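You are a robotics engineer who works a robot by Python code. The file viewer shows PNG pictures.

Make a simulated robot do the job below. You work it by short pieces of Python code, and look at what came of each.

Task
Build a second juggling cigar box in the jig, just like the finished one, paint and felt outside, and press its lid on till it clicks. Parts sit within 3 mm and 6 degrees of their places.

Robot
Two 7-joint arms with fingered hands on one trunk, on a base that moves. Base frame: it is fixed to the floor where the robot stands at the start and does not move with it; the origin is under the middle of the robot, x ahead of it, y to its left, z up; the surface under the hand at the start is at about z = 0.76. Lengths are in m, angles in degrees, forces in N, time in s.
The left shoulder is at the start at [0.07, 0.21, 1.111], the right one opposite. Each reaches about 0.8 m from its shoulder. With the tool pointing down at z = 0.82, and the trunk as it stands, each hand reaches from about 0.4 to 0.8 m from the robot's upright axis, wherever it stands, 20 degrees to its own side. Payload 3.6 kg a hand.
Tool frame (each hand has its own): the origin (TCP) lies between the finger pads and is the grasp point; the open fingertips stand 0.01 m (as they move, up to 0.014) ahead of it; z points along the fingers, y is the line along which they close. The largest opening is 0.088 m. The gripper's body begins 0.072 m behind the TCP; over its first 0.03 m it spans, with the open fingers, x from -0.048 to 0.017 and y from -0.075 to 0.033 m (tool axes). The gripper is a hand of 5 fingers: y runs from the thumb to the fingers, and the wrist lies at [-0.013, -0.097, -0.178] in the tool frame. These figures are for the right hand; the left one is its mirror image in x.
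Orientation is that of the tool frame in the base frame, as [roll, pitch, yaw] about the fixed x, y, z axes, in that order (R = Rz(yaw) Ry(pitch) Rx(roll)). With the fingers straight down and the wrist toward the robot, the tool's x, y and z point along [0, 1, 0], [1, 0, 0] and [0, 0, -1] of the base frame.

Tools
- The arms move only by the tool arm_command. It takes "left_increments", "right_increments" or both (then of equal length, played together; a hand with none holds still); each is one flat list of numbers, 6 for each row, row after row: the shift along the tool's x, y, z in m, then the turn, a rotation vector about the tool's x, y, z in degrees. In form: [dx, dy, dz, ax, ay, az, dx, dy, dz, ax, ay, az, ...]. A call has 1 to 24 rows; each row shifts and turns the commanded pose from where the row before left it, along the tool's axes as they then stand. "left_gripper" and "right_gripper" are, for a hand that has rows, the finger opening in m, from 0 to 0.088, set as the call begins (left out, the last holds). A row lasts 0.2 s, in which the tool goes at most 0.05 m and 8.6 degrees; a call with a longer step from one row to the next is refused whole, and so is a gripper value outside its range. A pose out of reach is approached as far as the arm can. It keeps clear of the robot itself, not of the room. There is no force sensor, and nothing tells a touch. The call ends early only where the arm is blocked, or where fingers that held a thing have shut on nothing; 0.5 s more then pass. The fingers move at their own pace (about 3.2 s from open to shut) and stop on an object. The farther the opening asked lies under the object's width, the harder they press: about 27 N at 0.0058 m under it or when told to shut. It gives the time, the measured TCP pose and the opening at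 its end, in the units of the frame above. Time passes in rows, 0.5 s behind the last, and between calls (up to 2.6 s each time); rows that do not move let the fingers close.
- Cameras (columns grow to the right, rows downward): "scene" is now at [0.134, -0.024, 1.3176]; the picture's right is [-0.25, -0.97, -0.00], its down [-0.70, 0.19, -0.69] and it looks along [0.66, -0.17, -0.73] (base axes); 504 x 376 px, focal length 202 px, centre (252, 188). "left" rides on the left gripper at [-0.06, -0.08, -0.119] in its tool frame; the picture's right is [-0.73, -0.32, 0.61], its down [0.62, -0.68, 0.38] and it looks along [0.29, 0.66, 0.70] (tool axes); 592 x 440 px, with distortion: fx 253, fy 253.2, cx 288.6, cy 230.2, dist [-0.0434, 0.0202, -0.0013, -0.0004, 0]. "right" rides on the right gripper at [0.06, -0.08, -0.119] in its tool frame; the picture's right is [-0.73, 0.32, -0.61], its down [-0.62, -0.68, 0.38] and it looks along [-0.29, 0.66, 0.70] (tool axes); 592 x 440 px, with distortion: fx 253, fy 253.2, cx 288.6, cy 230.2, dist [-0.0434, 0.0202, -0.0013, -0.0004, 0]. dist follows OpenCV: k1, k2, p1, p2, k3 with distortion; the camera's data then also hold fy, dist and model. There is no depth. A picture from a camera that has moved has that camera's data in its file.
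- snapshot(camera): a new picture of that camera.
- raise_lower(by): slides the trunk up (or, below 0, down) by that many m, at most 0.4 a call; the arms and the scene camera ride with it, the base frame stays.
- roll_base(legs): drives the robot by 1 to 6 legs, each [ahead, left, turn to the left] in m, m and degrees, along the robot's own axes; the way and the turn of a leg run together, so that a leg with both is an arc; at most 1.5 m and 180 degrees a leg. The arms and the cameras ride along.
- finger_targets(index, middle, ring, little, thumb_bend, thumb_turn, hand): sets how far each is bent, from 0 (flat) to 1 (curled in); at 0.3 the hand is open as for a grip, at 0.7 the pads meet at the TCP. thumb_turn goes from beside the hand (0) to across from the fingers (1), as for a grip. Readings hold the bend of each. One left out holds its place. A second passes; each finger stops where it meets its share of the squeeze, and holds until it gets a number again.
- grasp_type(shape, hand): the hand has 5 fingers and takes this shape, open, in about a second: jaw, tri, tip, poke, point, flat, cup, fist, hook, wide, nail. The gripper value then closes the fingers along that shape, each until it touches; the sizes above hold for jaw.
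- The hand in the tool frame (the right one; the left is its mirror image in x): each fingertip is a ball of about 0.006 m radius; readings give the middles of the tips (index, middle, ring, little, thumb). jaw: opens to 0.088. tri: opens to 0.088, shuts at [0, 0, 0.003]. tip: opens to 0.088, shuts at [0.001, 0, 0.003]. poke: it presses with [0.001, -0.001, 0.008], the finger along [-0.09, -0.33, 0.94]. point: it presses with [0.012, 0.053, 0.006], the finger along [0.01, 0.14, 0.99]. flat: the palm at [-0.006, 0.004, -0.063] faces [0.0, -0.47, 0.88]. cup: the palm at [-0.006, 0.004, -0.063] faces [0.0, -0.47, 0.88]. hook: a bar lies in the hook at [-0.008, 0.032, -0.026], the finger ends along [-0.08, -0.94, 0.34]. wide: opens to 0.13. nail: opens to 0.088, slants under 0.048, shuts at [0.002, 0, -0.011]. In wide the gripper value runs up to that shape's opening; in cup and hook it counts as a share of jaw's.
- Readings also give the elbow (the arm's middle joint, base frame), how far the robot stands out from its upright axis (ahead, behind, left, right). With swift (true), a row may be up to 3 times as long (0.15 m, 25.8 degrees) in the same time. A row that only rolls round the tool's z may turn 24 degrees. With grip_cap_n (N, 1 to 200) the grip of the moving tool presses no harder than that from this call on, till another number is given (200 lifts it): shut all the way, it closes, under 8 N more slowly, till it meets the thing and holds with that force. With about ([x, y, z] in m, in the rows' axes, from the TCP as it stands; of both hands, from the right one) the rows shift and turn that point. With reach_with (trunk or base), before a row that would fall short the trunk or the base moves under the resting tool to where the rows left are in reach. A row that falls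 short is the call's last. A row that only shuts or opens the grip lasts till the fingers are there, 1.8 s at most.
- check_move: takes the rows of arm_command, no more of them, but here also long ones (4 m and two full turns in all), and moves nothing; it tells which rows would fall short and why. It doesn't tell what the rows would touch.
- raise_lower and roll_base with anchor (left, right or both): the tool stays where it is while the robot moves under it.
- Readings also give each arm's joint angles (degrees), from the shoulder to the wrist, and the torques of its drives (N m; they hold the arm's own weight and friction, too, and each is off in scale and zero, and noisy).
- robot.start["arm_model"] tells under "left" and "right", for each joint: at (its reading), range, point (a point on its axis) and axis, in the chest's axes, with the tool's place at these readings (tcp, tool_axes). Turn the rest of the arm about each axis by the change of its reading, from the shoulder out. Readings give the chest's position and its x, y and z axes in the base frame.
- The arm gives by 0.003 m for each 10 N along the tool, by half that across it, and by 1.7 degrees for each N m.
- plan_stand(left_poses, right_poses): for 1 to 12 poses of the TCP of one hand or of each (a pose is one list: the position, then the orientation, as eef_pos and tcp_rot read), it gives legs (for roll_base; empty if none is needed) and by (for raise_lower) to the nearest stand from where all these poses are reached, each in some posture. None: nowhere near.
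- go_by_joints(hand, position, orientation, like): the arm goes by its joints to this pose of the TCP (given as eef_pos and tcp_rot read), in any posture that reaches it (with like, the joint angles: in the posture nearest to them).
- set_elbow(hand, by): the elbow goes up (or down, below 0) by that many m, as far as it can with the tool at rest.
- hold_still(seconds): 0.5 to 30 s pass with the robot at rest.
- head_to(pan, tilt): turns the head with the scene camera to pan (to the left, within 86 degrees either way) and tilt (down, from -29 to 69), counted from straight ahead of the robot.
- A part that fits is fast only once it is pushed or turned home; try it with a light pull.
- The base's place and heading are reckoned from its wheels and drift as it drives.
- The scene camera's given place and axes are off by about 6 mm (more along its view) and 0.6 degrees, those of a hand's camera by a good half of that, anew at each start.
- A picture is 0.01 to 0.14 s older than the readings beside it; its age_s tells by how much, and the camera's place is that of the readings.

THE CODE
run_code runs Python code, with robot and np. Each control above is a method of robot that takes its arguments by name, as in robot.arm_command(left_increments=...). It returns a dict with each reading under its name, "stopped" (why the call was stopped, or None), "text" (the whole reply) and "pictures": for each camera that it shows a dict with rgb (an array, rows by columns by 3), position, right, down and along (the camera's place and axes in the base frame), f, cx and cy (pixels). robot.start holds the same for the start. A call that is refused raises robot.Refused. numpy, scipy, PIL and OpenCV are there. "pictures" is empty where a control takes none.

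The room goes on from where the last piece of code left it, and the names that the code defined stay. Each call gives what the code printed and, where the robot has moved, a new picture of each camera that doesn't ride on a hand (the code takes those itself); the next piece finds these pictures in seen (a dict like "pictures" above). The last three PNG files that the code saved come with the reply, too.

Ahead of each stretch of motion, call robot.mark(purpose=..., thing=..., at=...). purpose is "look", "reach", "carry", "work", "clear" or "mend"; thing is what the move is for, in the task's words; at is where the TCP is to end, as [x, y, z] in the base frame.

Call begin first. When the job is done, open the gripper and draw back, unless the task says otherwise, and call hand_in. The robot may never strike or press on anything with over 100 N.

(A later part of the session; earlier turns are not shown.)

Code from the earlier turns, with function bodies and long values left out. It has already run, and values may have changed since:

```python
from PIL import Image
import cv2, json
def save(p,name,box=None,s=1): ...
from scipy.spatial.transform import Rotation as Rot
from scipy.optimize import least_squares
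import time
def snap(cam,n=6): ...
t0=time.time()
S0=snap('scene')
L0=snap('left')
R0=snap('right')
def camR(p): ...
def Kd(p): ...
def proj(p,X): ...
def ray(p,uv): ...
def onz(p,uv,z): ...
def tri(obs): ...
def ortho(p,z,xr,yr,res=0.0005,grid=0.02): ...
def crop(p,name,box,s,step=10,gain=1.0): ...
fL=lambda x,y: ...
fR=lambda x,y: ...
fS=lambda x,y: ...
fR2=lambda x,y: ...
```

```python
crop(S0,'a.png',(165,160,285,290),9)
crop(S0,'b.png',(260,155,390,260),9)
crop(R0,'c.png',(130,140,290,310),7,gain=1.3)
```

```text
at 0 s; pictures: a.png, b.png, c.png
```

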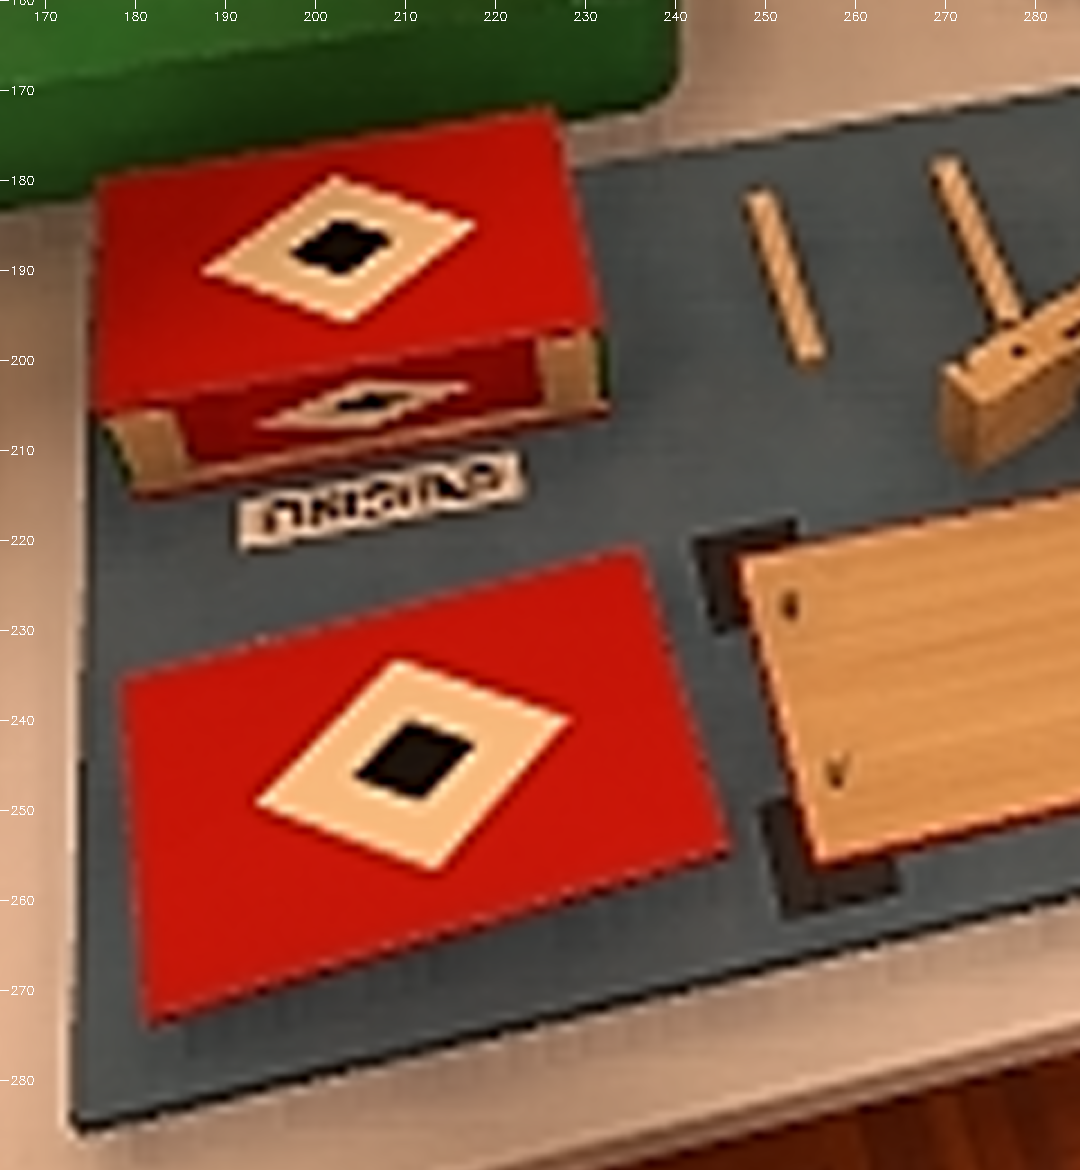

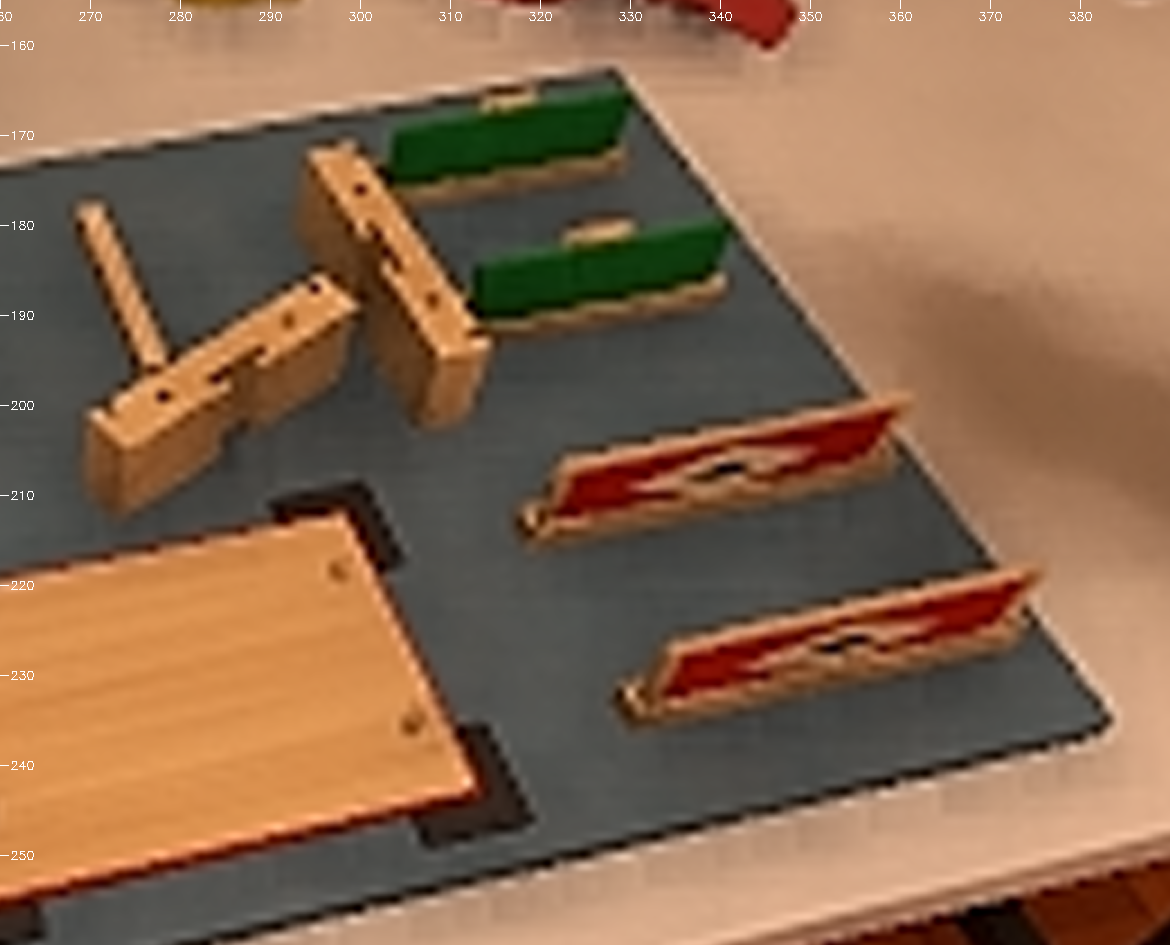

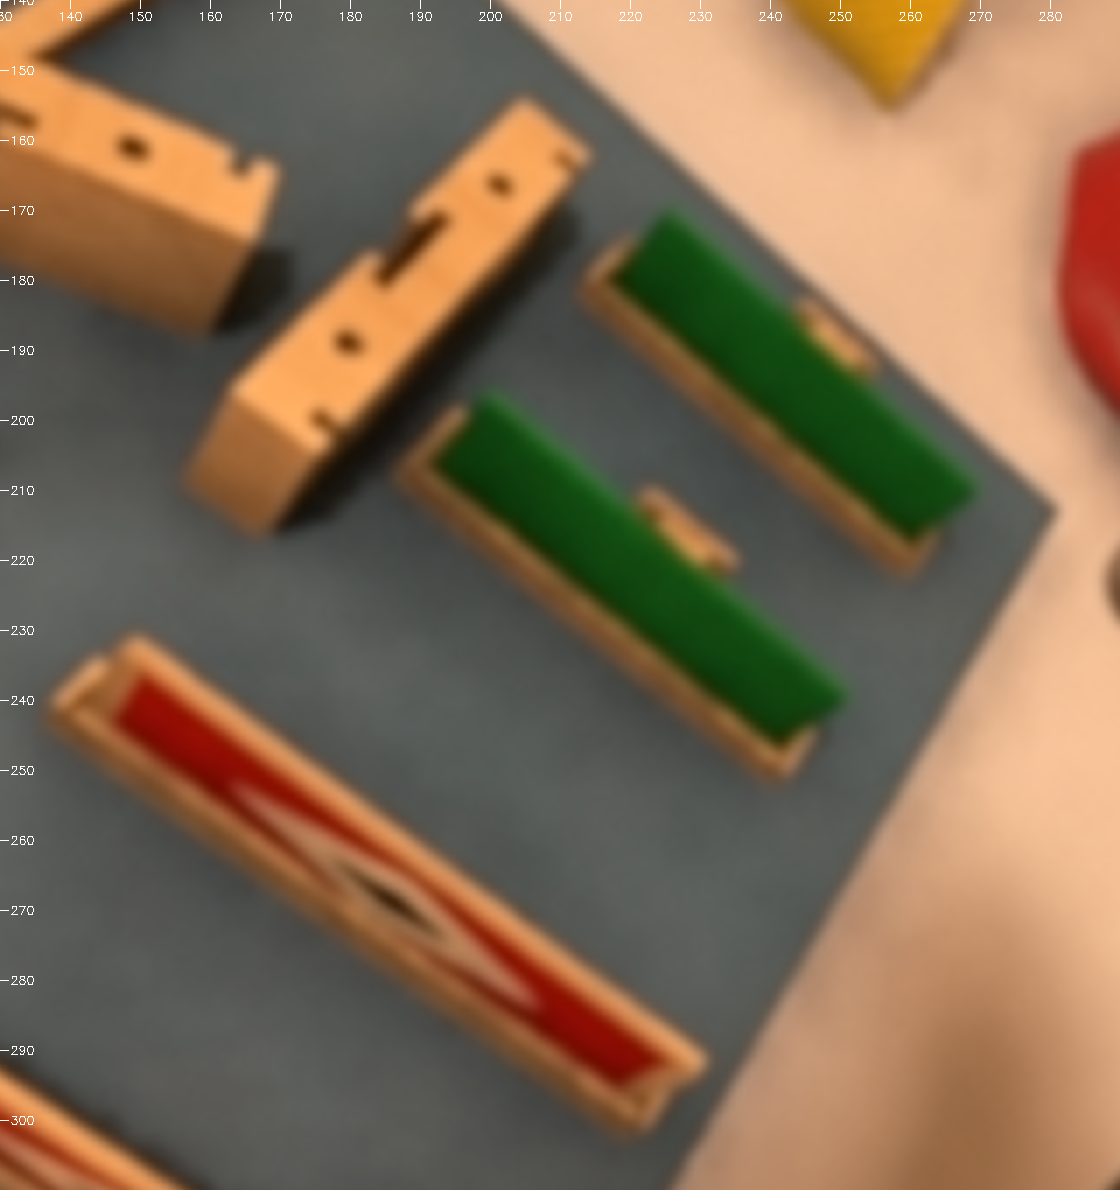

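```python
lib=r'''
P={};PR={};VIEW={};INST={};PTS=[];EDG={}
def par(n,v,s):
    P[n]=float(v);PR[n]=(float(v),s)
def Rz(a): 
    a=np.radians(a);c,s=np.cos(a),np.sin(a);return np.array([[c,-s,0],[s,c,0],[0,0,1.]])
def RV(v): return cv2.Rodrigues(np.radians(np.array(v,float)))[0]
def g3(n,ks='xyz'): return np.array([P[n+'.'+k] for k in ks])
def prism(V,E,tag,poly,z0,z1,bottom=True,vert=True):
    n=len(poly)
    for i,(x,y) in enumerate(poly):
        V[f'{tag}t{i}']=(x,y,z1);V[f'{tag}b{i}']=(x,y,z0)
    for i in range(n):
        j=(i+1)%n
        E.append((f'{tag}t{i}',f'{tag}t{j}'))
        if bottom:E.append((f'{tag}b{i}',f'{tag}b{j}'))
        if vert:E.append((f'{tag}t{i}',f'{tag}b{i}'))
def rect(a,b): return [(-a,-b),(a,-b),(a,b),(-a,b)]
def loop(V,E,tag,pts):
    for i,q in enumerate(pts): V[f'{tag}{i}']=q; E.append((f'{tag}{i}',f'{tag}{(i+1)%len(pts)}'))
def m_block():
    a,b,H=P['kL']/2,P['kW']/2,P['kH'];n=P['nw']/2;t=P['tw']/2;l=P['lt'];d=P['td'];g0=P['gs']-P['gw']/2;g1=P['gs']+P['gw']/2;gd=P['gd']
    poly=[(-a,-b),(-n,-b),(-n,-b+l),(-t,-b+l),(-t,-b+d),(t,-b+d),(t,-b+l),(n,-b+l),(n,-b),(a,-b),(a,b),(g1,b),(g1,b-gd),(g0,b-gd),(g0,b),(-g0,b),(-g0,b-gd),(-g1,b-gd),(-g1,b),(-a,b)]
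    V={};E=[];prism(V,E,'',poly,0,H)
    V['h0']=(-P['hs'],P['hy'],H);V['h1']=(P['hs'],P['hy'],H);V['hb0']=(-P['hs'],P['hy'],0);V['hb1']=(P['hs'],P['hy'],0)
    B=[(-a,-t,-b,b-gd,0,H),(t,a,-b,b-gd,0,H),(-g0,g0,-b+d,b,0,H),(-a,-n,-b,-b+l,0,H),(n,a,-b,-b+l,0,H),(g1,a,-b,b,0,H),(-a,-g1,-b,b,0,H)]
    return V,E,B
def m_base():
    a,b,T=P['bW']/2,P['bL']/2,P['bT'];V={};E=[];prism(V,E,'',rect(a,b),-T,0,False,False)
    for i,(x,y) in enumerate(rect(P['hs'],P['py'])): V[f'p{i}']=(x,y,P['ph']);V[f'pb{i}']=(x,y,0)
    return V,E,[(-a,a,-b,b,-T,0)]
def m_mat():
    a,b=P['mW']/2,P['mL']/2;V={};E=[];prism(V,E,'',rect(a,b),-.003,0,False,False)
    return V,E,[]
def m_stick():
    a,b,H=P['sL']/2,P['sW']/2,P['sH'];V={};E=[];prism(V,E,'',rect(a,b),0,H)
    return V,E,[(-a,a,-b,b,0,H)]
def m_lid():
    a,b,T=P['lW']/2,P['lL']/2,P['lT'];V={};E=[];prism(V,E,'',rect(a,b),-T,0,True,False)
    for tg,u,v in(('D',P['D1'],P['D2']),('d',P['d1'],P['d2'])): loop(V,E,tg,[(-u,0,0),(0,-v,0),(u,0,0),(0,v,0)])
    return V,E,[(-a,a,-b,b,-T,0)]
def m_fin():
    V,E,B=m_lid();b=list(B[0]);return V,E,B+[(b[0]+.001,b[1]-.001,b[2]+.001,b[3]-.001,-.05,0)]
def m_panel():
    a,b,H=P['pL']/2,P['pT']/2,P['pH'];V={};E=[];prism(V,E,'',rect(a,b),0,H)
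    y=-b-.0002
    for tg,u,v in(('D',P['E1'],P['E2']),('d',P['e1'],P['e2'])): loop(V,E,tg,[(-u,y,H/2),(0,y,H/2-v),(u,y,H/2),(0,y,H/2+v)])
    r=P['rL']/2
    for s,tg in((-1,'r0'),(1,'r1')): V[tg+'t']=(s*r,y,H);V[tg+'b']=(s*r,y,0);E.append((tg+'t',tg+'b'))
    return V,E,[(-a,a,-b,b,0,H)]
def m_pad():
    a,T,H=P['fL']/2,P['fT'],P['fH'];V={};E=[];prism(V,E,'',[(-a,-T),(a,-T),(a,0),(-a,0)],0,H)
    n,t,l,d,h=P['fn']/2,P['ft']/2,P['fl'],P['fd'],P['fh']
    prism(V,E,'T',[(n,0),(n,l),(t,l),(t,d),(-t,d),(-t,l),(-n,l),(-n,0)],0,h)
    return V,E,[(-a,a,-T,0,0,H),(-n,n,0,l,0,h),(-t,t,l,d,0,h)]
def add_inst(n,model,x,y,z,yaw,zref='z0',sz=1e-5,stilt=1e-3,sxy=.05,syaw=10,hand=None):
    INST[n]=dict(model=model,zref=zref,hand=hand)
    par(n+'.x',x,sxy);par(n+'.y',y,sxy);par(n+'.z',z,sz);par(n+'.w',yaw,syaw);par(n+'.a',0,stilt);par(n+'.b',0,stilt)
def pose(n,view=None):
    I=INST[n]
    R=Rz(P[n+'.w'])@RV([P[n+'.a'],P[n+'.b'],0]);t=g3(n)+[0,0,P[I['zref']] if I['zref'] else 0]
    if I['hand'] and view is not None:
        h,(R0_,t0_)=I['hand'];R1,t1=view if isinstance(view,tuple) else toolpose(view,h)
        D=R1@R0_.T;return D@R,D@(t-t0_)+t1
    return R,t
def toolpose(view,h):
    v=VIEW[view];R,t=v['tool'][h];k=v['st'][h]
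    return RV(g3(k,'abc'))@R,t+g3(k)
def add_view(n,p,rd,st):
    v=dict(p);v['tool']={h:(Rot.from_euler('xyz',rd[h+'_tcp_rot'],degrees=True).as_matrix(),np.array(rd[h+'_eef_pos'])) for h in('left','right')};v['st']=dict(st);v['R']=camR(p);VIEW[n]=v
    for k in st.values():
        if k+'.x' not in P:
            for c in 'xyz':par(k+'.'+c,0,SP[0])
            for c in 'abc':par(k+'.'+c,0,SP[1])
SP=[.0004,.12]
def cam(view):
    v=VIEW[view];c=v['cam'];R=v['R'];t=v['position']+R@g3(c);R=R@RV(g3(c,'abc'))
    k=v['st'][c];D=RV(g3(k,'abc'));o=v['tool'][c][1] if c!='scene' else v['position']
    return D@R,D@(t-o)+o+g3(k)
def cp(view):
    R,t=cam(view);v=dict(VIEW[view]);c=v['cam'];v.update(position=t,right=R[:,0],down=R[:,1],along=R[:,2]);return v
def nrm(view,uv):
    v=VIEW[view];r=ray(v,uv)@v['R'];return r[:,:2]/r[:,2:]
def pt(view,inst,name,uv,s=.5):
    PTS.append((view,inst,name,nrm(view,uv)[0],s))
def verts(n,view=None,M=None):
    V,E,B=M or INST[n]['model']();R,t=pose(n,view);ks=list(V);X=np.array([V[k] for k in ks])@R.T+t
    return dict(zip(ks,X))
class Trk(dict):
    pass
def group_res(view,inst,pts,ed,cache):
    mk=INST[inst]['model']
    if mk not in cache:
        V=mk()[0];cache[mk]=({k:i for i,k in enumerate(V)},np.array(list(V.values())))
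    ix,VA=cache[mk]
    if ('c',view) not in cache: cache[('c',view)]=cam(view)
    Rc,tc=cache[('c',view)];R,t=pose(inst,view);C=(VA@R.T+t-tc)@Rc;f=VIEW[view]['f'];out=[]
    for (_,_,name,n,s) in pts:
        c=C[ix[name]];out.append((c[:2]/c[2]-n)*f/s)
    if ed is not None and len(ed['n']):
        l=np.cross(C[ed['i']],C[ed['j']]);l/=np.linalg.norm(l[:,:2],axis=1)[:,None]
        out.append(((l[:,:2]*ed['n']).sum(1)+l[:,2])*f/ed['s'])
    return np.concatenate(out) if out else np.zeros(0)
def groups():
    G={}
    for q in PTS:G.setdefault((q[0],q[1]),[[],None])[0].append(q)
    for k,e in EDG.items():G.setdefault(k,[[],None])[1]=e
    return G
def deps(view,inst):
    v=VIEW[view];pre={inst,v['cam'],v['st'][v['cam']]}
    if INST[inst]['hand']:pre.add(v['st'][INST[inst]['hand'][0]])
    return pre
def solve(free=None,it=6,verbose=False,only=None):
    G=groups()
    if only: G={k:g for k,g in G.items() if only(*k)}
    names=[n for n in P if PR[n][1]>(2e-3 if n[-2:] in('.a','.b','.c','.w') else 2e-5) and (free is None or free(n))]
    mdep={}
    for mk in {INST[k[1]]['model'] for k in G}:
        b=np.array(list(mk()[0].values()));s=set()
        for n in names:
            if '.' not in n:
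                P[n]+=1e-4
                if np.abs(np.array(list(mk()[0].values()))-b).max()>0:s.add(n)
                P[n]-=1e-4
        mdep[mk]=s
    dp={k:deps(*k) for k in G}
    sg=np.array([PR[n][1] for n in names]);mu=np.array([PR[n][0] for n in names])
    for _ in range(it):
        c={};r0={k:group_res(*k,*g,c) for k,g in G.items()};off={};o=0
        for k in G:off[k]=o;o+=len(r0[k])
        r=np.concatenate(list(r0.values()));J=np.zeros((o,len(names)))
        for i,n in enumerate(names):
            h=1e-3 if n[-2:] in('.a','.b','.c','.w') else 1e-6;P[n]+=h;c={};pre=n.split('.')[0]
            for k,g in G.items():
                if (pre in dp[k]) if '.' in n else (n in mdep[INST[k[1]]['model']] or n==INST[k[1]]['zref']):
                    J[off[k]:off[k]+len(r0[k]),i]=(group_res(*k,*g,c)-r0[k])/h
            P[n]-=h
        cs=np.concatenate([np.r_[np.full(2*len(G[k][0]),4.),np.full(len(r0[k])-2*len(G[k][0]),CS[0])] for k in G])
        w=1/(1+(r/cs)**2);x=np.array([P[n] for n in names]);Js=J*sg
        H=Js.T@(Js*w[:,None])+np.eye(len(names));d=-np.linalg.solve(H,Js.T@(w*r)+(x-mu)/sg)*sg
        for n,q in zip(names,d):P[n]+=q
    SD.update(zip(names,np.sqrt(np.diag(np.linalg.inv(H)))*sg))
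    if verbose:
        c={}
        print(' '.join('%s/%s n%d %.2f;'%(k[0],k[1],len(q),np.median(np.abs(q))) for k,g in G.items() for q in [group_res(*k,*g,c)] if len(q)))
SD={};CS=[.7]
def show(*pre):
    for q in pre:
        print(q,' '.join('%s=%.2f(%.2f)'%(n.split('.')[-1],P[n]*k,SD.get(n,0)*k) for n in P if (n.split('.')[0]==q if q else '.' not in n) for k in [1 if n[-2:] in('.a','.b','.c','.w') else 1000]))
def hidden(view,X,scene):
    _,tc=cam(view);hid=np.zeros(len(X),bool)
    for n in scene:
        R,t=pose(n,view);o=(tc-t)@R;D=(X-t)@R-o;D[np.abs(D)<1e-12]=1e-12
        for b in INST[n]['model']()[2]:
            lo=np.array(b[0::2])+1e-4;hi=np.array(b[1::2])-1e-4
            a1=(lo-o)/D;a2=(hi-o)/D;tn=np.minimum(a1,a2).max(1);tf=np.maximum(a1,a2).min(1)
            hid|=(tn<tf)&(tn<1)&(tf>0)
    return hid
def samples(view,n,scene,sp=2.):
    p=cp(view);M=INST[n]['model']();W=verts(n,view,M);ix={k:i for i,k in enumerate(W)};rows=[];Hh,Ww=p['rgb'].shape[:2]
    for ei,(a,b) in enumerate(M[1]):
        A,B=W[a],W[b];s=np.linspace(0,1,30)[:,None];X=A+(B-A)*s;c=(X-p['position'])@camR(p)
        ok=(c[:,2]>.02)&(np.hypot(c[:,0],c[:,1])<1.6*c[:,2])
        if ok.sum()<2:continue
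        s0,s1=s[ok].min(),s[ok].max();u=proj(p,[A+(B-A)*s0,A+(B-A)*s1]);L=np.linalg.norm(u[1]-u[0]);m=max(int(L/sp),1)
        ss=(np.arange(m)+.5)/m;X=A+(B-A)*(s0+(s1-s0)*ss)[:,None];uv=proj(p,X);tg=proj(p,X+(B-A)*1e-3)-uv;tg/=np.linalg.norm(tg,axis=1)[:,None]+1e-12
        rows.append(np.c_[X,uv,-tg[:,1],tg[:,0],np.full(m,ix[a]),np.full(m,ix[b]),np.minimum(ss,1-ss)*L,np.full(m,ei)])
    if not rows:return np.zeros((0,11))
    S=np.vstack(rows);S=S[(S[:,3]>3)&(S[:,3]<Ww-4)&(S[:,4]>3)&(S[:,4]<Hh-4)]
    return S[~hidden(view,S[:,:3],scene)]
from scipy.ndimage import map_coordinates
from scipy.spatial import cKDTree
def track(view,insts,scene=None,rng=2.,minsep=2.5,gmin=6,s=1.,keep=None):
    v=VIEW[view];scene=scene or v.get('scene') or insts;v['scene']=scene;im=v['f32'];al={n:samples(view,n,scene,1.) for n in scene}
    A=np.vstack([np.c_[q,np.full(len(q),i)] for i,q in enumerate(al.values())]);T=cKDTree(A[:,3:5])
    for n in insts:
        S=samples(view,n,scene,2.5);S=S[S[:,9]>1.5];E=INST[n]['model']()[1];me=list(al).index(n)
        kp=keep or INST[n].get('keep')
        if kp and len(S): S=S[[bool(kp(E[int(q[10])],q[:3])) for q in S]]
        if 'mask' in v and len(S):S=S[v['mask'][S[:,4].round().astype(int),S[:,3].round().astype(int)]==0]
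        ok=[]
        for q in S:
            nb=A[T.query_ball_point(q[3:5],minsep)];nb=nb[(nb[:,10]!=q[10])|(nb[:,11]!=me)]
            ok.append(not(np.abs(nb[:,5:7]@q[5:7])>.6).any())
        S=S[np.array(ok,bool)]
        if not len(S):EDG.pop((view,n),None);continue
        ts=np.arange(-rng-.5,rng+.51,.125);U=S[:,None,3:5]+ts[None,:,None]*S[:,None,5:7]
        pr=np.stack([map_coordinates(im[...,c],[U[...,1],U[...,0]],order=3,mode='nearest') for c in range(3)],-1)
        g=np.linalg.norm((pr[:,8:]-pr[:,:-8])*[.6,1,.4],axis=2);tt=ts[4:-4];k=g.argmax(1);r=np.arange(len(S))
        ok=(k>0)&(k<len(tt)-1)&(g[r,k]>gmin);uv=(S[:,3:5]+tt[k][:,None]*S[:,5:7])[ok];S=S[ok]
        if not len(S):EDG.pop((view,n),None);continue
        EDG[(view,n)]=dict(i=S[:,7].astype(int),j=S[:,8].astype(int),n=nrm(view,uv),uv=uv,s=s)
def overlay(view,name,box,s,scene=None,gain=1.2,dots=True):
    v=VIEW[view];scene=scene or v['scene'];im=crop(v,None,box,s,gain=gain,step=10 if s>3 else 20)
    for n in scene:
        for q in samples(view,n,scene,3./s):
            cv2.circle(im,(int(round((q[3]-box[0])*s)),int(round((q[4]-box[1])*s))),0,(0,255,255),1)
        if dots and (view,n) in EDG:
            for q in EDG[(view,n)]['uv']:cv2.circle(im,(int(round((q[0]-box[0])*s)),int(round((q[1]-box[1])*s))),1,(255,0,255),-1)
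        W=verts(n,view)
        for k in W:
            if k[0] in 'hp' and ((W[k]-cam(view)[1])@cam(view)[0][:,2])>.03:
                q=proj(cp(view),W[k])[0]
                if np.abs(q).max()<2000: cv2.drawMarker(im,(int(round((q[0]-box[0])*s)),int(round((q[1]-box[1])*s))),(255,255,0) if k[0]=='h' else (0,0,255),0,7)
    if name:Image.fromarray(im).save(name)
    return im
'''
open('lib.py','w').write(lib);exec(lib)
for c,sp,sr in(('scene',.006,.6),('left',.003,.35),('right',.003,.35)):
    for k in 'xyz':par(c+'.'+k,0,sp)
    for k in 'abc':par(c+'.'+k,0,sr)
for n,v,s in [('z0',.765,.02),('kL',.118,.01),('kW',.022,.005),('kH',.04,.01),('nw',.016,.004),('tw',.026,.004),('lt',.003,.002),('td',.009,.003),('gs',.052,.005),('gw',.005,.002),('gd',.006,.002),('hs',.032,.005),('hy',0,.003),
 ('bW',.118,.01),('bL',.176,.01),('bT',.005,.002),('py',.073,.01),('ph',.008,.004),('mW',.36,.03),('mL',.62,.03),('sL',.095,.02),('sW',.01,.004),('sH',.008,.004),
 ('lW',.118,.01),('lL',.178,.01),('lT',.005,.002),('D1',.04,.01),('D2',.052,.01),('d1',.015,.005),('d2',.02,.005),
 ('pL',.134,.01),('pT',.004,.002),('pH',.04,.005),('E1',.037,.01),('E2',.013,.005),('e1',.014,.005),('e2',.005,.003),('rL',.12,.01),
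 ('fL',.11,.01),('fT',.005,.002),('fH',.04,.005),('fn',.014,.003),('ft',.024,.004),('fl',.004,.002),('fd',.008,.003),('fh',.04,.005)]: par(n,v,s)
RD=robot.start;ST={'left':'sl0','right':'sr0','scene':'ss0'}
add_view('S0',S0,RD,ST);add_view('L0',L0,RD,ST);add_view('R0',R0,RD,ST)
add_inst('A',m_block,.535,-.245,0,-67);add_inst('B',m_block,.58,-.33,0,178)
add_inst('base',m_base,.43,-.185,.005,-1,sz=.002);add_inst('mat',m_mat,.52,-.19,0,-1)
add_inst('s1',m_stick,.62,-.15,0,-1);add_inst('s2',m_stick,.62,-.235,0,-1)
add_inst('lid',m_lid,.44,.02,.013,3,sz=.005);add_inst('fin',m_fin,.635,.02,.05,-1,sz=.01)
add_inst('P1',m_panel,.38,-.41,0,-91,stilt=2,sz=.001);add_inst('P2',m_panel,.46,-.41,0,-91,stilt=2,sz=.001)
add_inst('F1',m_pad,.58,-.42,0,-91,stilt=.5,sz=.001);add_inst('F2',m_pad,.66,-.42,0,-91,stilt=.5,sz=.001)
def pts(view,box,s,d,sg=.5):
    for inst,dd in d.items():
        for k,(x,y) in dd.items(): pt(view,inst,k,(box[0]+x/s,box[1]+y/s),sg)
pts('L0',(400,160),6,{'A':dict(h0=(713,969),h1=(864,749),t0=(705,1089),t9=(991,677),t10=(872,631),t19=(599,1033)),
 'B':dict(h0=(859,435),t0=(719,394),t19=(790,342),b0=(710,446),t1=(920,525),t8=(995,572),b1=(901,580)),
 's1':dict(t1=(154,698),t2=(123,714),t0=(362,962),t3=(329,979)),'s2':dict(t1=(389,549),t2=(358,569),t0=(646,806),t3=(610,828))})
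pts('L0',(300,270),4.5,{'base':dict(t2=(751,513),p2=(847,581)),'lid':dict(t1=(643,524),t2=(255,738),D2=(472,698)),'fin':dict(t1=(338,68),t0=(499,331),t3=(125,528),D2=(192,212),D1=(332,236),D0=(277,387))})
pts('R0',(0,0),6,{'A':dict(h0=(594,838),h1=(893,966),t0=(428,806),t9=(998,1047),t10=(1020,984),t19=(470,741),b0=(429,928),b9=(958,1130)),
 's1':dict(t1=(773,546),t2=(745,517),t0=(490,662),t3=(453,630)),'s2':dict(t1=(1013,762),t2=(985,734)),'fin':dict(t1=(583,130),t0=(82,186))})
pts('R0',(130,140),7,{'B':dict(h0=(499,185),h1=(347,343),t0=(524,95),t19=(592,153),t9=(230,388),t10=(311,457),b9=(182,484),b10=(262,540)),
 'mat':dict(t1=(1058,510)),'F2':dict(t3=(671,207),t2=(978,486)),'F1':dict(t3=(492,388),t2=(850,692)),'P2':dict(t3=(138,631),t2=(711,1058))})
pts('R0',(-.5,169.5),5,{'base':dict(t1=(570,154),t0=(162,461),p0=(211,325),p1=(449,165)),'P1':dict(t3=(514,530),t2=(1016,853))})
pts('R0',(-.5,-.5),2,{'mat':dict(t0=(372,759))})
pts('S0',(165,160),9,{'fin':dict(t0=(606,325),t1=(552,105),t2=(96,180),t3=(90,410),D0=(347,324),D1=(479,225),D2=(337,174),D3=(199,271)),
 'lid':dict(t0=(732,848),t1=(638,545),t2=(118,682),t3=(146,1027),D0=(437,872),D1=(573,718),D2=(397,657),D3=(252,802)),'base':dict(t2=(740,561),t3=(818,862)),'mat':dict(t3=(72,1128))},.7)
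pts('S0',(260,155),9,{'A':dict(h0=(163,396),h1=(289,320),b0=(118,518)),'B':dict(h0=(360,189),h1=(432,299),t9=(443,354),t10=(490,343)),'base':dict(t1=(345,513),t0=(477,790)),'mat':dict(t0=(1114,718),t1=(615,68)),
 'F2':dict(t3=(390,129),t2=(628,88)),'F1':dict(t3=(473,264),t2=(728,217)),'P2':dict(t3=(563,459),t2=(912,394)),'P1':dict(t3=(668,642),t2=(1042,564))},.7)
t0=time.time();solve(it=10,verbose=True);print(time.time()-t0)
show('scene','left','right','',*INST)
ALL=list(INST)
overlay('S0','a.png',(165,155,390,290),5,ALL);overlay('L0','b.png',(300,160,592,440),4,ALL);overlay('R0','c.png',(0,60,300,390),3.6,ALL)
```

```text
L0/A n12 0.48; L0/B n14 0.56; L0/s1 n8 0.21; L0/s2 n8 0.24; L0/base n4 0.42; L0/lid n6 0.20; L0/fin n12 0.25; R0/A n16 0.36; R0/s1 n8 0.34; R0/s2 n4 0.12; R0/fin n4 0.46; R0/B n16 0.25; R0/mat n4 0.12; R0/F2 n4 0.20; R0/F1 n4 0.08; R0/P2 n4 0.04; R0/base n8 0.41; R0/P1 n4 0.08; S0/fin n16 0.22; S0/lid n16 0.25; S0/base n8 0.27; S0/mat n6 0.04; S0/A n6 0.17; S0/B n8 0.26; S0/F2 n4 0.18; S0/F1 n4 0.25; S0/P2 n4 0.38; S0/P1 n4 0.09;
0.6858000755310059
scene x=-2.96(3.77) y=4.69(3.95) z=-2.93(3.49) a=-0.68(0.33) b=0.20(0.30) c=-0.10(0.25)
left x=-0.12(2.53) y=0.04(2.41) z=-3.61(2.22) a=-0.10(0.26) b=0.00(0.26) c=0.16(0.24)
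right x=0.26(2.34) y=-1.78(2.60) z=4.54(2.26) a=-0.31(0.24) b=0.01(0.22) c=-0.14(0.23)
 z0=766.17(5.24) kL=116.62(1.22) kW=20.24(0.37) kH=42.54(0.83) nw=15.64(0.68) tw=26.00(4.00) lt=3.00(2.00) td=9.00(3.00) gs=52.00(5.00) gw=5.00(2.00) gd=6.00(2.00) hs=31.37(0.38) hy=-0.18(0.28) bW=113.90(1.38) bL=174.89(1.91) bT=5.00(2.00) py=73.80(0.85) ph=8.72(1.47) mW=347.50(4.10) mL=623.13(6.65) sL=91.41(1.08) sW=10.01(0.40) sH=11.08(1.07) lW=116.29(1.39) lL=176.35(2.04) lT=5.00(2.00) D1=38.61(0.62) D2=50.66(0.92) d1=15.00(5.00) d2=20.00(5.00) pL=139.61(1.97) pT=3.98(2.00) pH=40.57(2.39) E1=37.00(10.00) E2=13.00(5.00) e1=14.00(5.00) e2=5.00(3.00) rL=120.00(10.00) fL=108.50(1.63) fT=5.00(2.00) fH=37.22(2.46) fn=14.00(3.00) ft=24.00(4.00) fl=4.00(2.00) fd=8.00(3.00) fh=40.00(5.00)
A x=523.94(3.04) y=-239.32(2.45) z=0.00(0.00) w=-67.70(0.31) a=0.00(0.00) b=0.00(0.00)
B x=561.96(3.33) y=-324.34(2.66) z=0.00(0.00) w=182.08(0.33) a=0.00(0.00) b=0.00(0.00)
base x=416.38(2.59) y=-181.64(2.50) z=5.01(1.30) w=-1.31(0.32) a=0.00(0.00) b=0.00(0.00)
mat x=510.03(3.32) y=-183.22(2.89) z=0.00(0.00) w=-1.16(0.27) a=0.00(0.00) b=0.00(0.00)
s1 x=598.93(3.67) y=-145.26(2.76) z=0.00(0.00) w=-1.16(0.40) a=0.00(0.00) b=0.00(0.00)
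s2 x=597.00(3.65) y=-226.28(2.60) z=0.00(0.00) w=-1.37(0.48) a=0.00(0.00) b=0.00(0.00)
lid x=423.31(2.83) y=22.34(3.67) z=13.57(1.86) w=2.41(0.34) a=0.00(0.00) b=0.00(0.00)
fin x=613.00(3.82) y=20.52(3.77) z=55.64(1.40) w=-1.51(0.31) a=0.00(0.00) b=0.00(0.00)
P1 x=370.96(3.06) y=-403.43(3.02) z=-0.01(0.93) w=-91.05(0.50) a=0.01(2.00) b=0.39(1.43)
P2 x=447.25(3.38) y=-405.26(3.08) z=0.04(0.93) w=-91.12(0.80) a=0.02(2.00) b=0.67(1.46)
F1 x=547.64(3.81) y=-407.16(3.14) z=0.02(0.96) w=-91.82(0.84) a=0.00(0.50) b=-0.04(0.49)
F2 x=628.52(4.69) y=-408.77(3.27) z=-0.13(0.96) w=-91.65(1.05) a=0.00(0.50) b=-0.01(0.49)
at 0 s; pictures: a.png, b.png, c.png
```

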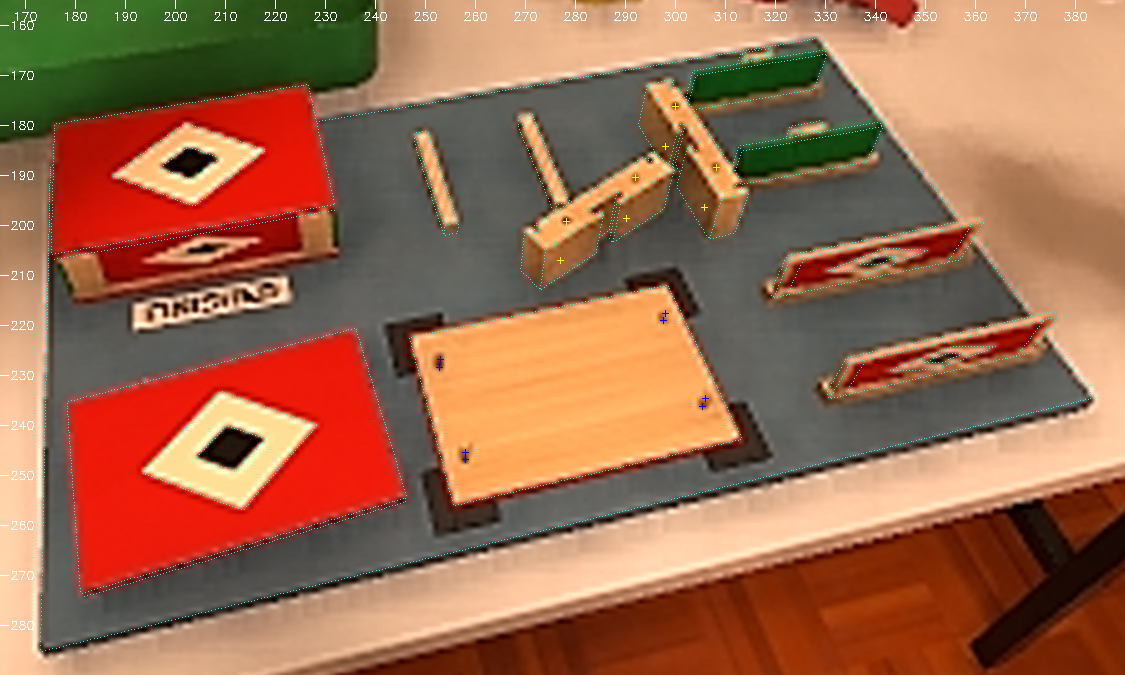

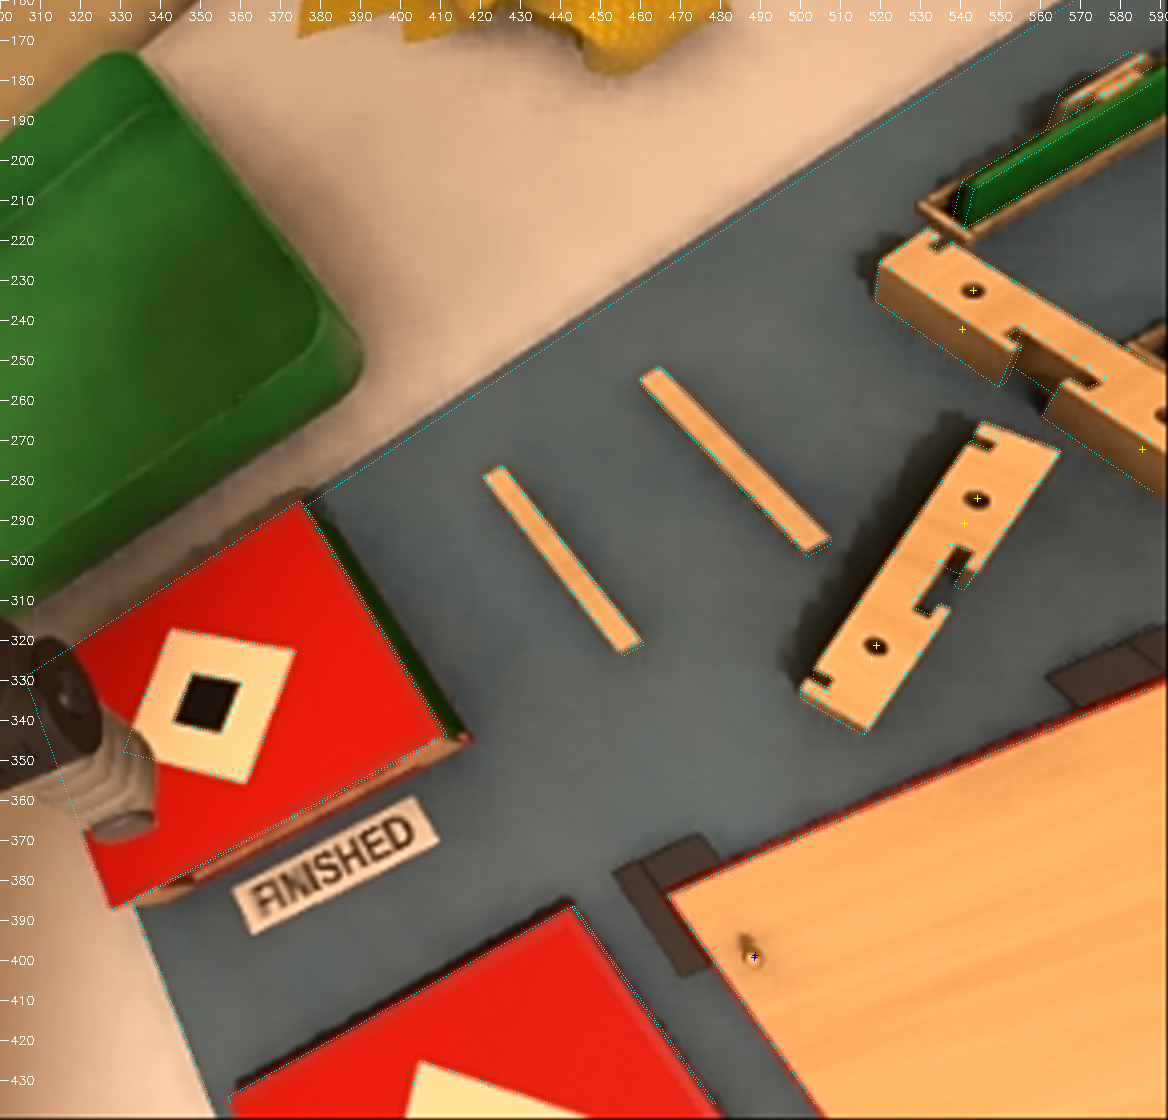

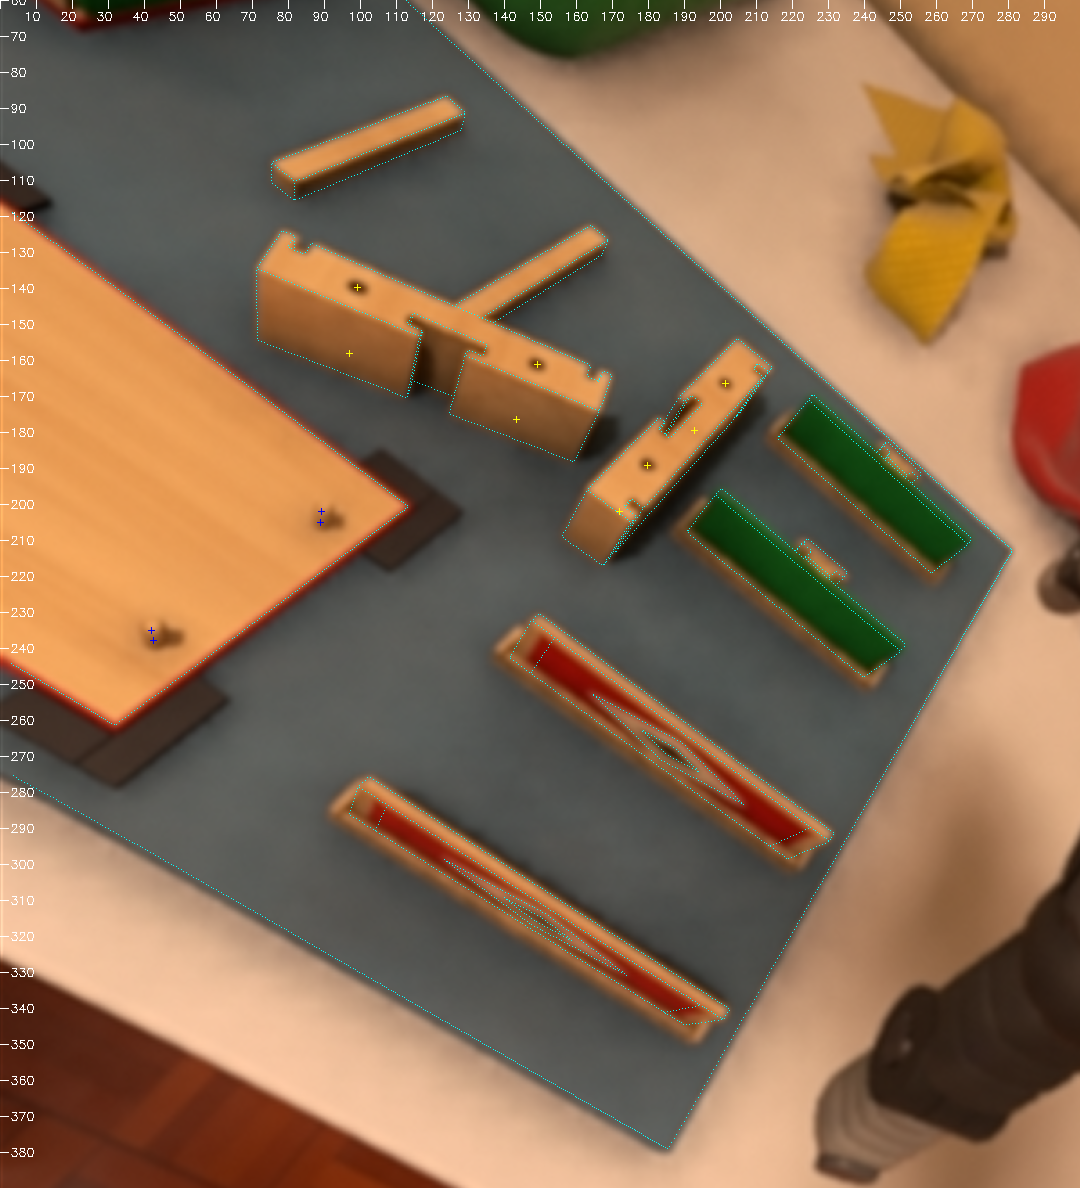

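```python
AM=robot.start['arm_model']
def fk(h,q):
    m=AM[h];R=np.eye(3);t=np.zeros(3);pts_=[]
    for a,p,q0,qi in zip(m['axis'],m['point'],m['at'],q):
        a=np.array(a)/np.linalg.norm(a);p=np.array(p);pts_.append(R@p+t);Ri=RV(a*(qi-q0));t=t+R@(p-Ri@p);R=R@Ri
    return R@np.array(m['tool_axes']).T,R@np.array(m['tcp'])+t,pts_
RD0=np.array([[0,1,0],[1,0,0],[0,0,-1.]])
def Rt(yaw,tilt=0,side=0): return Rz(yaw)@RD0@RV([tilt,0,0])@RV([0,side,0])
def ik(h,pos,R,dz=0,bx=0,by=0,n=8,seed=None):
    c=np.array([.0026+bx,-.0014+by,1.1092+dz]);rg=np.array(AM[h]['range']);rs=np.random.RandomState(0);best=None
    def f(q):
        Rr,t,_=fk(h,q);m=np.minimum(q-rg[:,0],rg[:,1]-q)
        return np.r_[(t+c-pos)*1000,Rot.from_matrix(Rr@R.T).as_rotvec()*200,np.maximum(0,30-m)*.02]
    for i in range(n):
        q0=seed if (seed is not None and i==0) else rg[:,0]+(rg[:,1]-rg[:,0])*rs.uniform(.2,.8,7)
        s=least_squares(f,q0,bounds=(rg[:,0],rg[:,1]),max_nfev=40)
        if best is None or s.cost<best.cost-1e-3:best=s
        if best.cost<1e-3:break
    q=best.x;return q,np.linalg.norm(best.fun[:6]),np.minimum(q-rg[:,0],rg[:,1]-q).min(),fk(h,q)[2][3]+c
T=[('Apick',.524,-.239,22),('Aplace',.415,-.255,89),('Bpick',.562,-.324,92),('Bplace',.418,-.108,89),('P2 0',.447,-.405,0),('P1 0',.371,-.403,0),('near0',.364,-.18,0),('P1 180',.371,-.403,179),('far0',.468,-.183,0),('far180',.468,-.183,179),('F1 0',.548,-.407,0),('F1 180',.548,-.407,179),('F2 0',.628,-.409,0),('Fl -90',.418,-.095,-91),('lid',.423,.022,2)]
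for dz in (0,.1,.18):
    print('dz',dz)
    for n,x,y,w in T:
        q,e,m,el=ik('right',np.array([x,y,.81]),Rt(w),dz,n=4)
        print('  %-8s err %.1f margin %.0f'%(n,e,m),q.round(0),el.round(2))
```

```text
dz 0
  Apick    err 0.0 margin 35 [ 76.  64. -96. 109.  56. -43.  37.] [ 0.23 -0.47  1.07]
  Aplace   err 0.0 margin 31 [  91.   71. -115.  107.  -58.   50.  107.] [ 0.19 -0.49  1.1 ]
  Bpick    err 0.0 margin 10 [  90.   45. -121.   52.  -30.   71.   76.] [ 0.31 -0.41  1.1 ]
  Bplace   err 0.0 margin 30 [ 68.  54. -86. 113. -85.  51. 142.] [ 0.26 -0.44  1.04]
  P2 0     err 0.0 margin 29 [-18.  74.   5. 115.  53. -51.  30.] [ 0.07 -0.51  1.03]
  P1 0     err 0.0 margin 16 [-16. 119. -34. 128.  -1. -21. 115.] [ 0.13 -0.48  1.23]
  near0    err 7.5 margin 0 [  92.   59. -126.  144.   24.  -74.  102.] [ 0.25 -0.46  1.1 ]
  P1 180   err 0.0 margin 11 [ 103.  -11.  130.   93. -141.  -70.  127.] [ 0.37 -0.18  1.16]
  far0     err 0.0 margin 11 [ 72.  58. -95. 126.  33. -70.  80.] [ 0.25 -0.45  1.05]
  far180   err 0.0 margin 0 [ 105.   18. -145.   75.  -33.   81.   27.] [ 0.36 -0.29  1.17]
  F1 0     err 0.0 margin 35 [ 52.  72. -65.  94.  61. -46.  29.] [ 0.17 -0.49  1.05]
  F1 180   err 36.8 margin 0 [  99.    5.  147.   49. -159.  -81.  153.] [ 0.37 -0.25  1.13]
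  F2 0     err 0.0 margin 31 [ 57.  56. -60.  71.  64. -50.  14.] [ 0.24 -0.45  1.02]
  Fl -90   err 2.7 margin 0 [ 118.   -9. -147.  103.  116.  -67.  172.] [ 0.35 -0.15  1.23]
  lid      err 0.0 margin 11 [ 104.    7. -127.  118.   48.  -70.  126.] [ 0.37 -0.22  1.17]
dz 0.1
  Apick    err 0.0 margin 29 [ 24.  47. -40.  98.  43. -52.  13.] [ 0.18 -0.42  1.02]
  Aplace   err 0.0 margin 33 [ 55.  65. -87.  96. -68.  48. 102.] [ 0.2  -0.48  1.12]
  Bpick    err 0.0 margin 7 [  69.   35. -102.   30.  -39.   74.   67.] [ 0.32 -0.36  1.11]
  Bplace   err 0.0 margin 40 [ 64.  48. -98. 102. -85.  38. 132.] [ 0.27 -0.42  1.11]
  P2 0     err 0.0 margin 38 [ -9.  64. -12. 104.  43. -43.  27.] [ 0.08 -0.48  1.07]
  P1 0     err 0.0 margin 28 [ 47.  90. -95. 116.  12. -26.  79.] [ 0.09 -0.52  1.19]
  near0    err 0.0 margin 10 [  60.   58. -111.  132.    5.  -71.   99.] [ 0.23 -0.46  1.11]
  P1 180   err 0.0 margin 14 [  88.   -7.  133.   82. -134.  -66.  130.] [ 0.38 -0.19  1.18]
  far0     err 0.0 margin 18 [ 52.  53. -88. 114.  19. -63.  80.] [ 0.24 -0.44  1.08]
  far180   err 0.0 margin 0 [  86.   18. -133.   62.  -47.   81.   28.] [ 0.37 -0.29  1.17]
  F1 0     err 0.0 margin 30 [ 18.  49. -20.  82.  45. -51.   9.] [ 0.16 -0.43  1.02]
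  F1 180   err 38.4 margin 0 [  82.    9.  147.   32. -154.  -81.  156.] [ 0.37 -0.27  1.14]
  F2 0     err 0.0 margin 32 [ 38.  39. -28.  57.  48. -49.  -3.] [ 0.24 -0.39  1.03]
  Fl -90   err 15.3 margin 0 [  98.   -7. -147.   89.  105.  -70.  172.] [ 0.37 -0.16  1.23]
  lid      err 0.0 margin 4 [  75.   13. -118.  107.   28.  -77.  114.] [ 0.36 -0.25  1.12]
dz 0.18
  Apick    err 0.0 margin 39 [ 20.  40. -40.  84.  41. -42.   6.] [ 0.18 -0.39  1.07]
  Aplace   err 0.0 margin 37 [ 48.  57. -87.  83. -64.  44.  91.] [ 0.21 -0.45  1.16]
  Bpick    err 18.8 margin 8 [ 58.  25. -81.  11. -54.  73.  58.] [ 0.32 -0.31  1.14]
  Bplace   err 0.0 margin 44 [ 50.  42. -91.  89. -86.  37. 121.] [ 0.26 -0.39  1.13]
  P2 0     err 0.0 margin 46 [ -5.  54. -19.  91.  38. -35.  21.] [ 0.08 -0.45  1.1 ]
  P1 0     err 0.0 margin 41 [-24.  64. -15. 103.  25. -28.  42.] [ 0.04 -0.48  1.15]
  near0    err 0.0 margin 22 [-19.  21. -18. 117.  -5. -59.  30.] [ 0.   -0.31  1.01]
  P1 180   err 0.0 margin 13 [  74.   -4.  130.   67. -127.  -68.  134.] [ 0.36 -0.21  1.19]
  far0     err 0.0 margin 25 [ 31.  45. -71. 101.   9. -56.  72.] [ 0.2  -0.41  1.09]
  far180   err 0.0 margin 0 [  72.   11. -134.   41.  -46.   81.   20.] [ 0.35 -0.25  1.18]
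  F1 0     err 0.0 margin 43 [ 20.  44. -28.  68.  47. -38.   5.] [ 0.17 -0.41  1.08]
  F1 180   err 52.9 margin 0 [  68.   12.  147.   14. -150.  -81.  161.] [ 0.34 -0.29  1.16]
  F2 0     err 0.0 margin 30 [ 43.  31. -35.  32.  59. -34. -18.] [ 0.27 -0.35  1.11]
  Fl -90   err 12.9 margin 0 [  76.    1. -134.   75.   83.  -81.  172.] [ 0.36 -0.19  1.2 ]
  lid      err 0.0 margin 14 [  2.  -2. -40.  94. -24. -67.  41.] [ 0.1  -0.18  0.98]
at 0 s; pictures: none, as the robot has not moved
```

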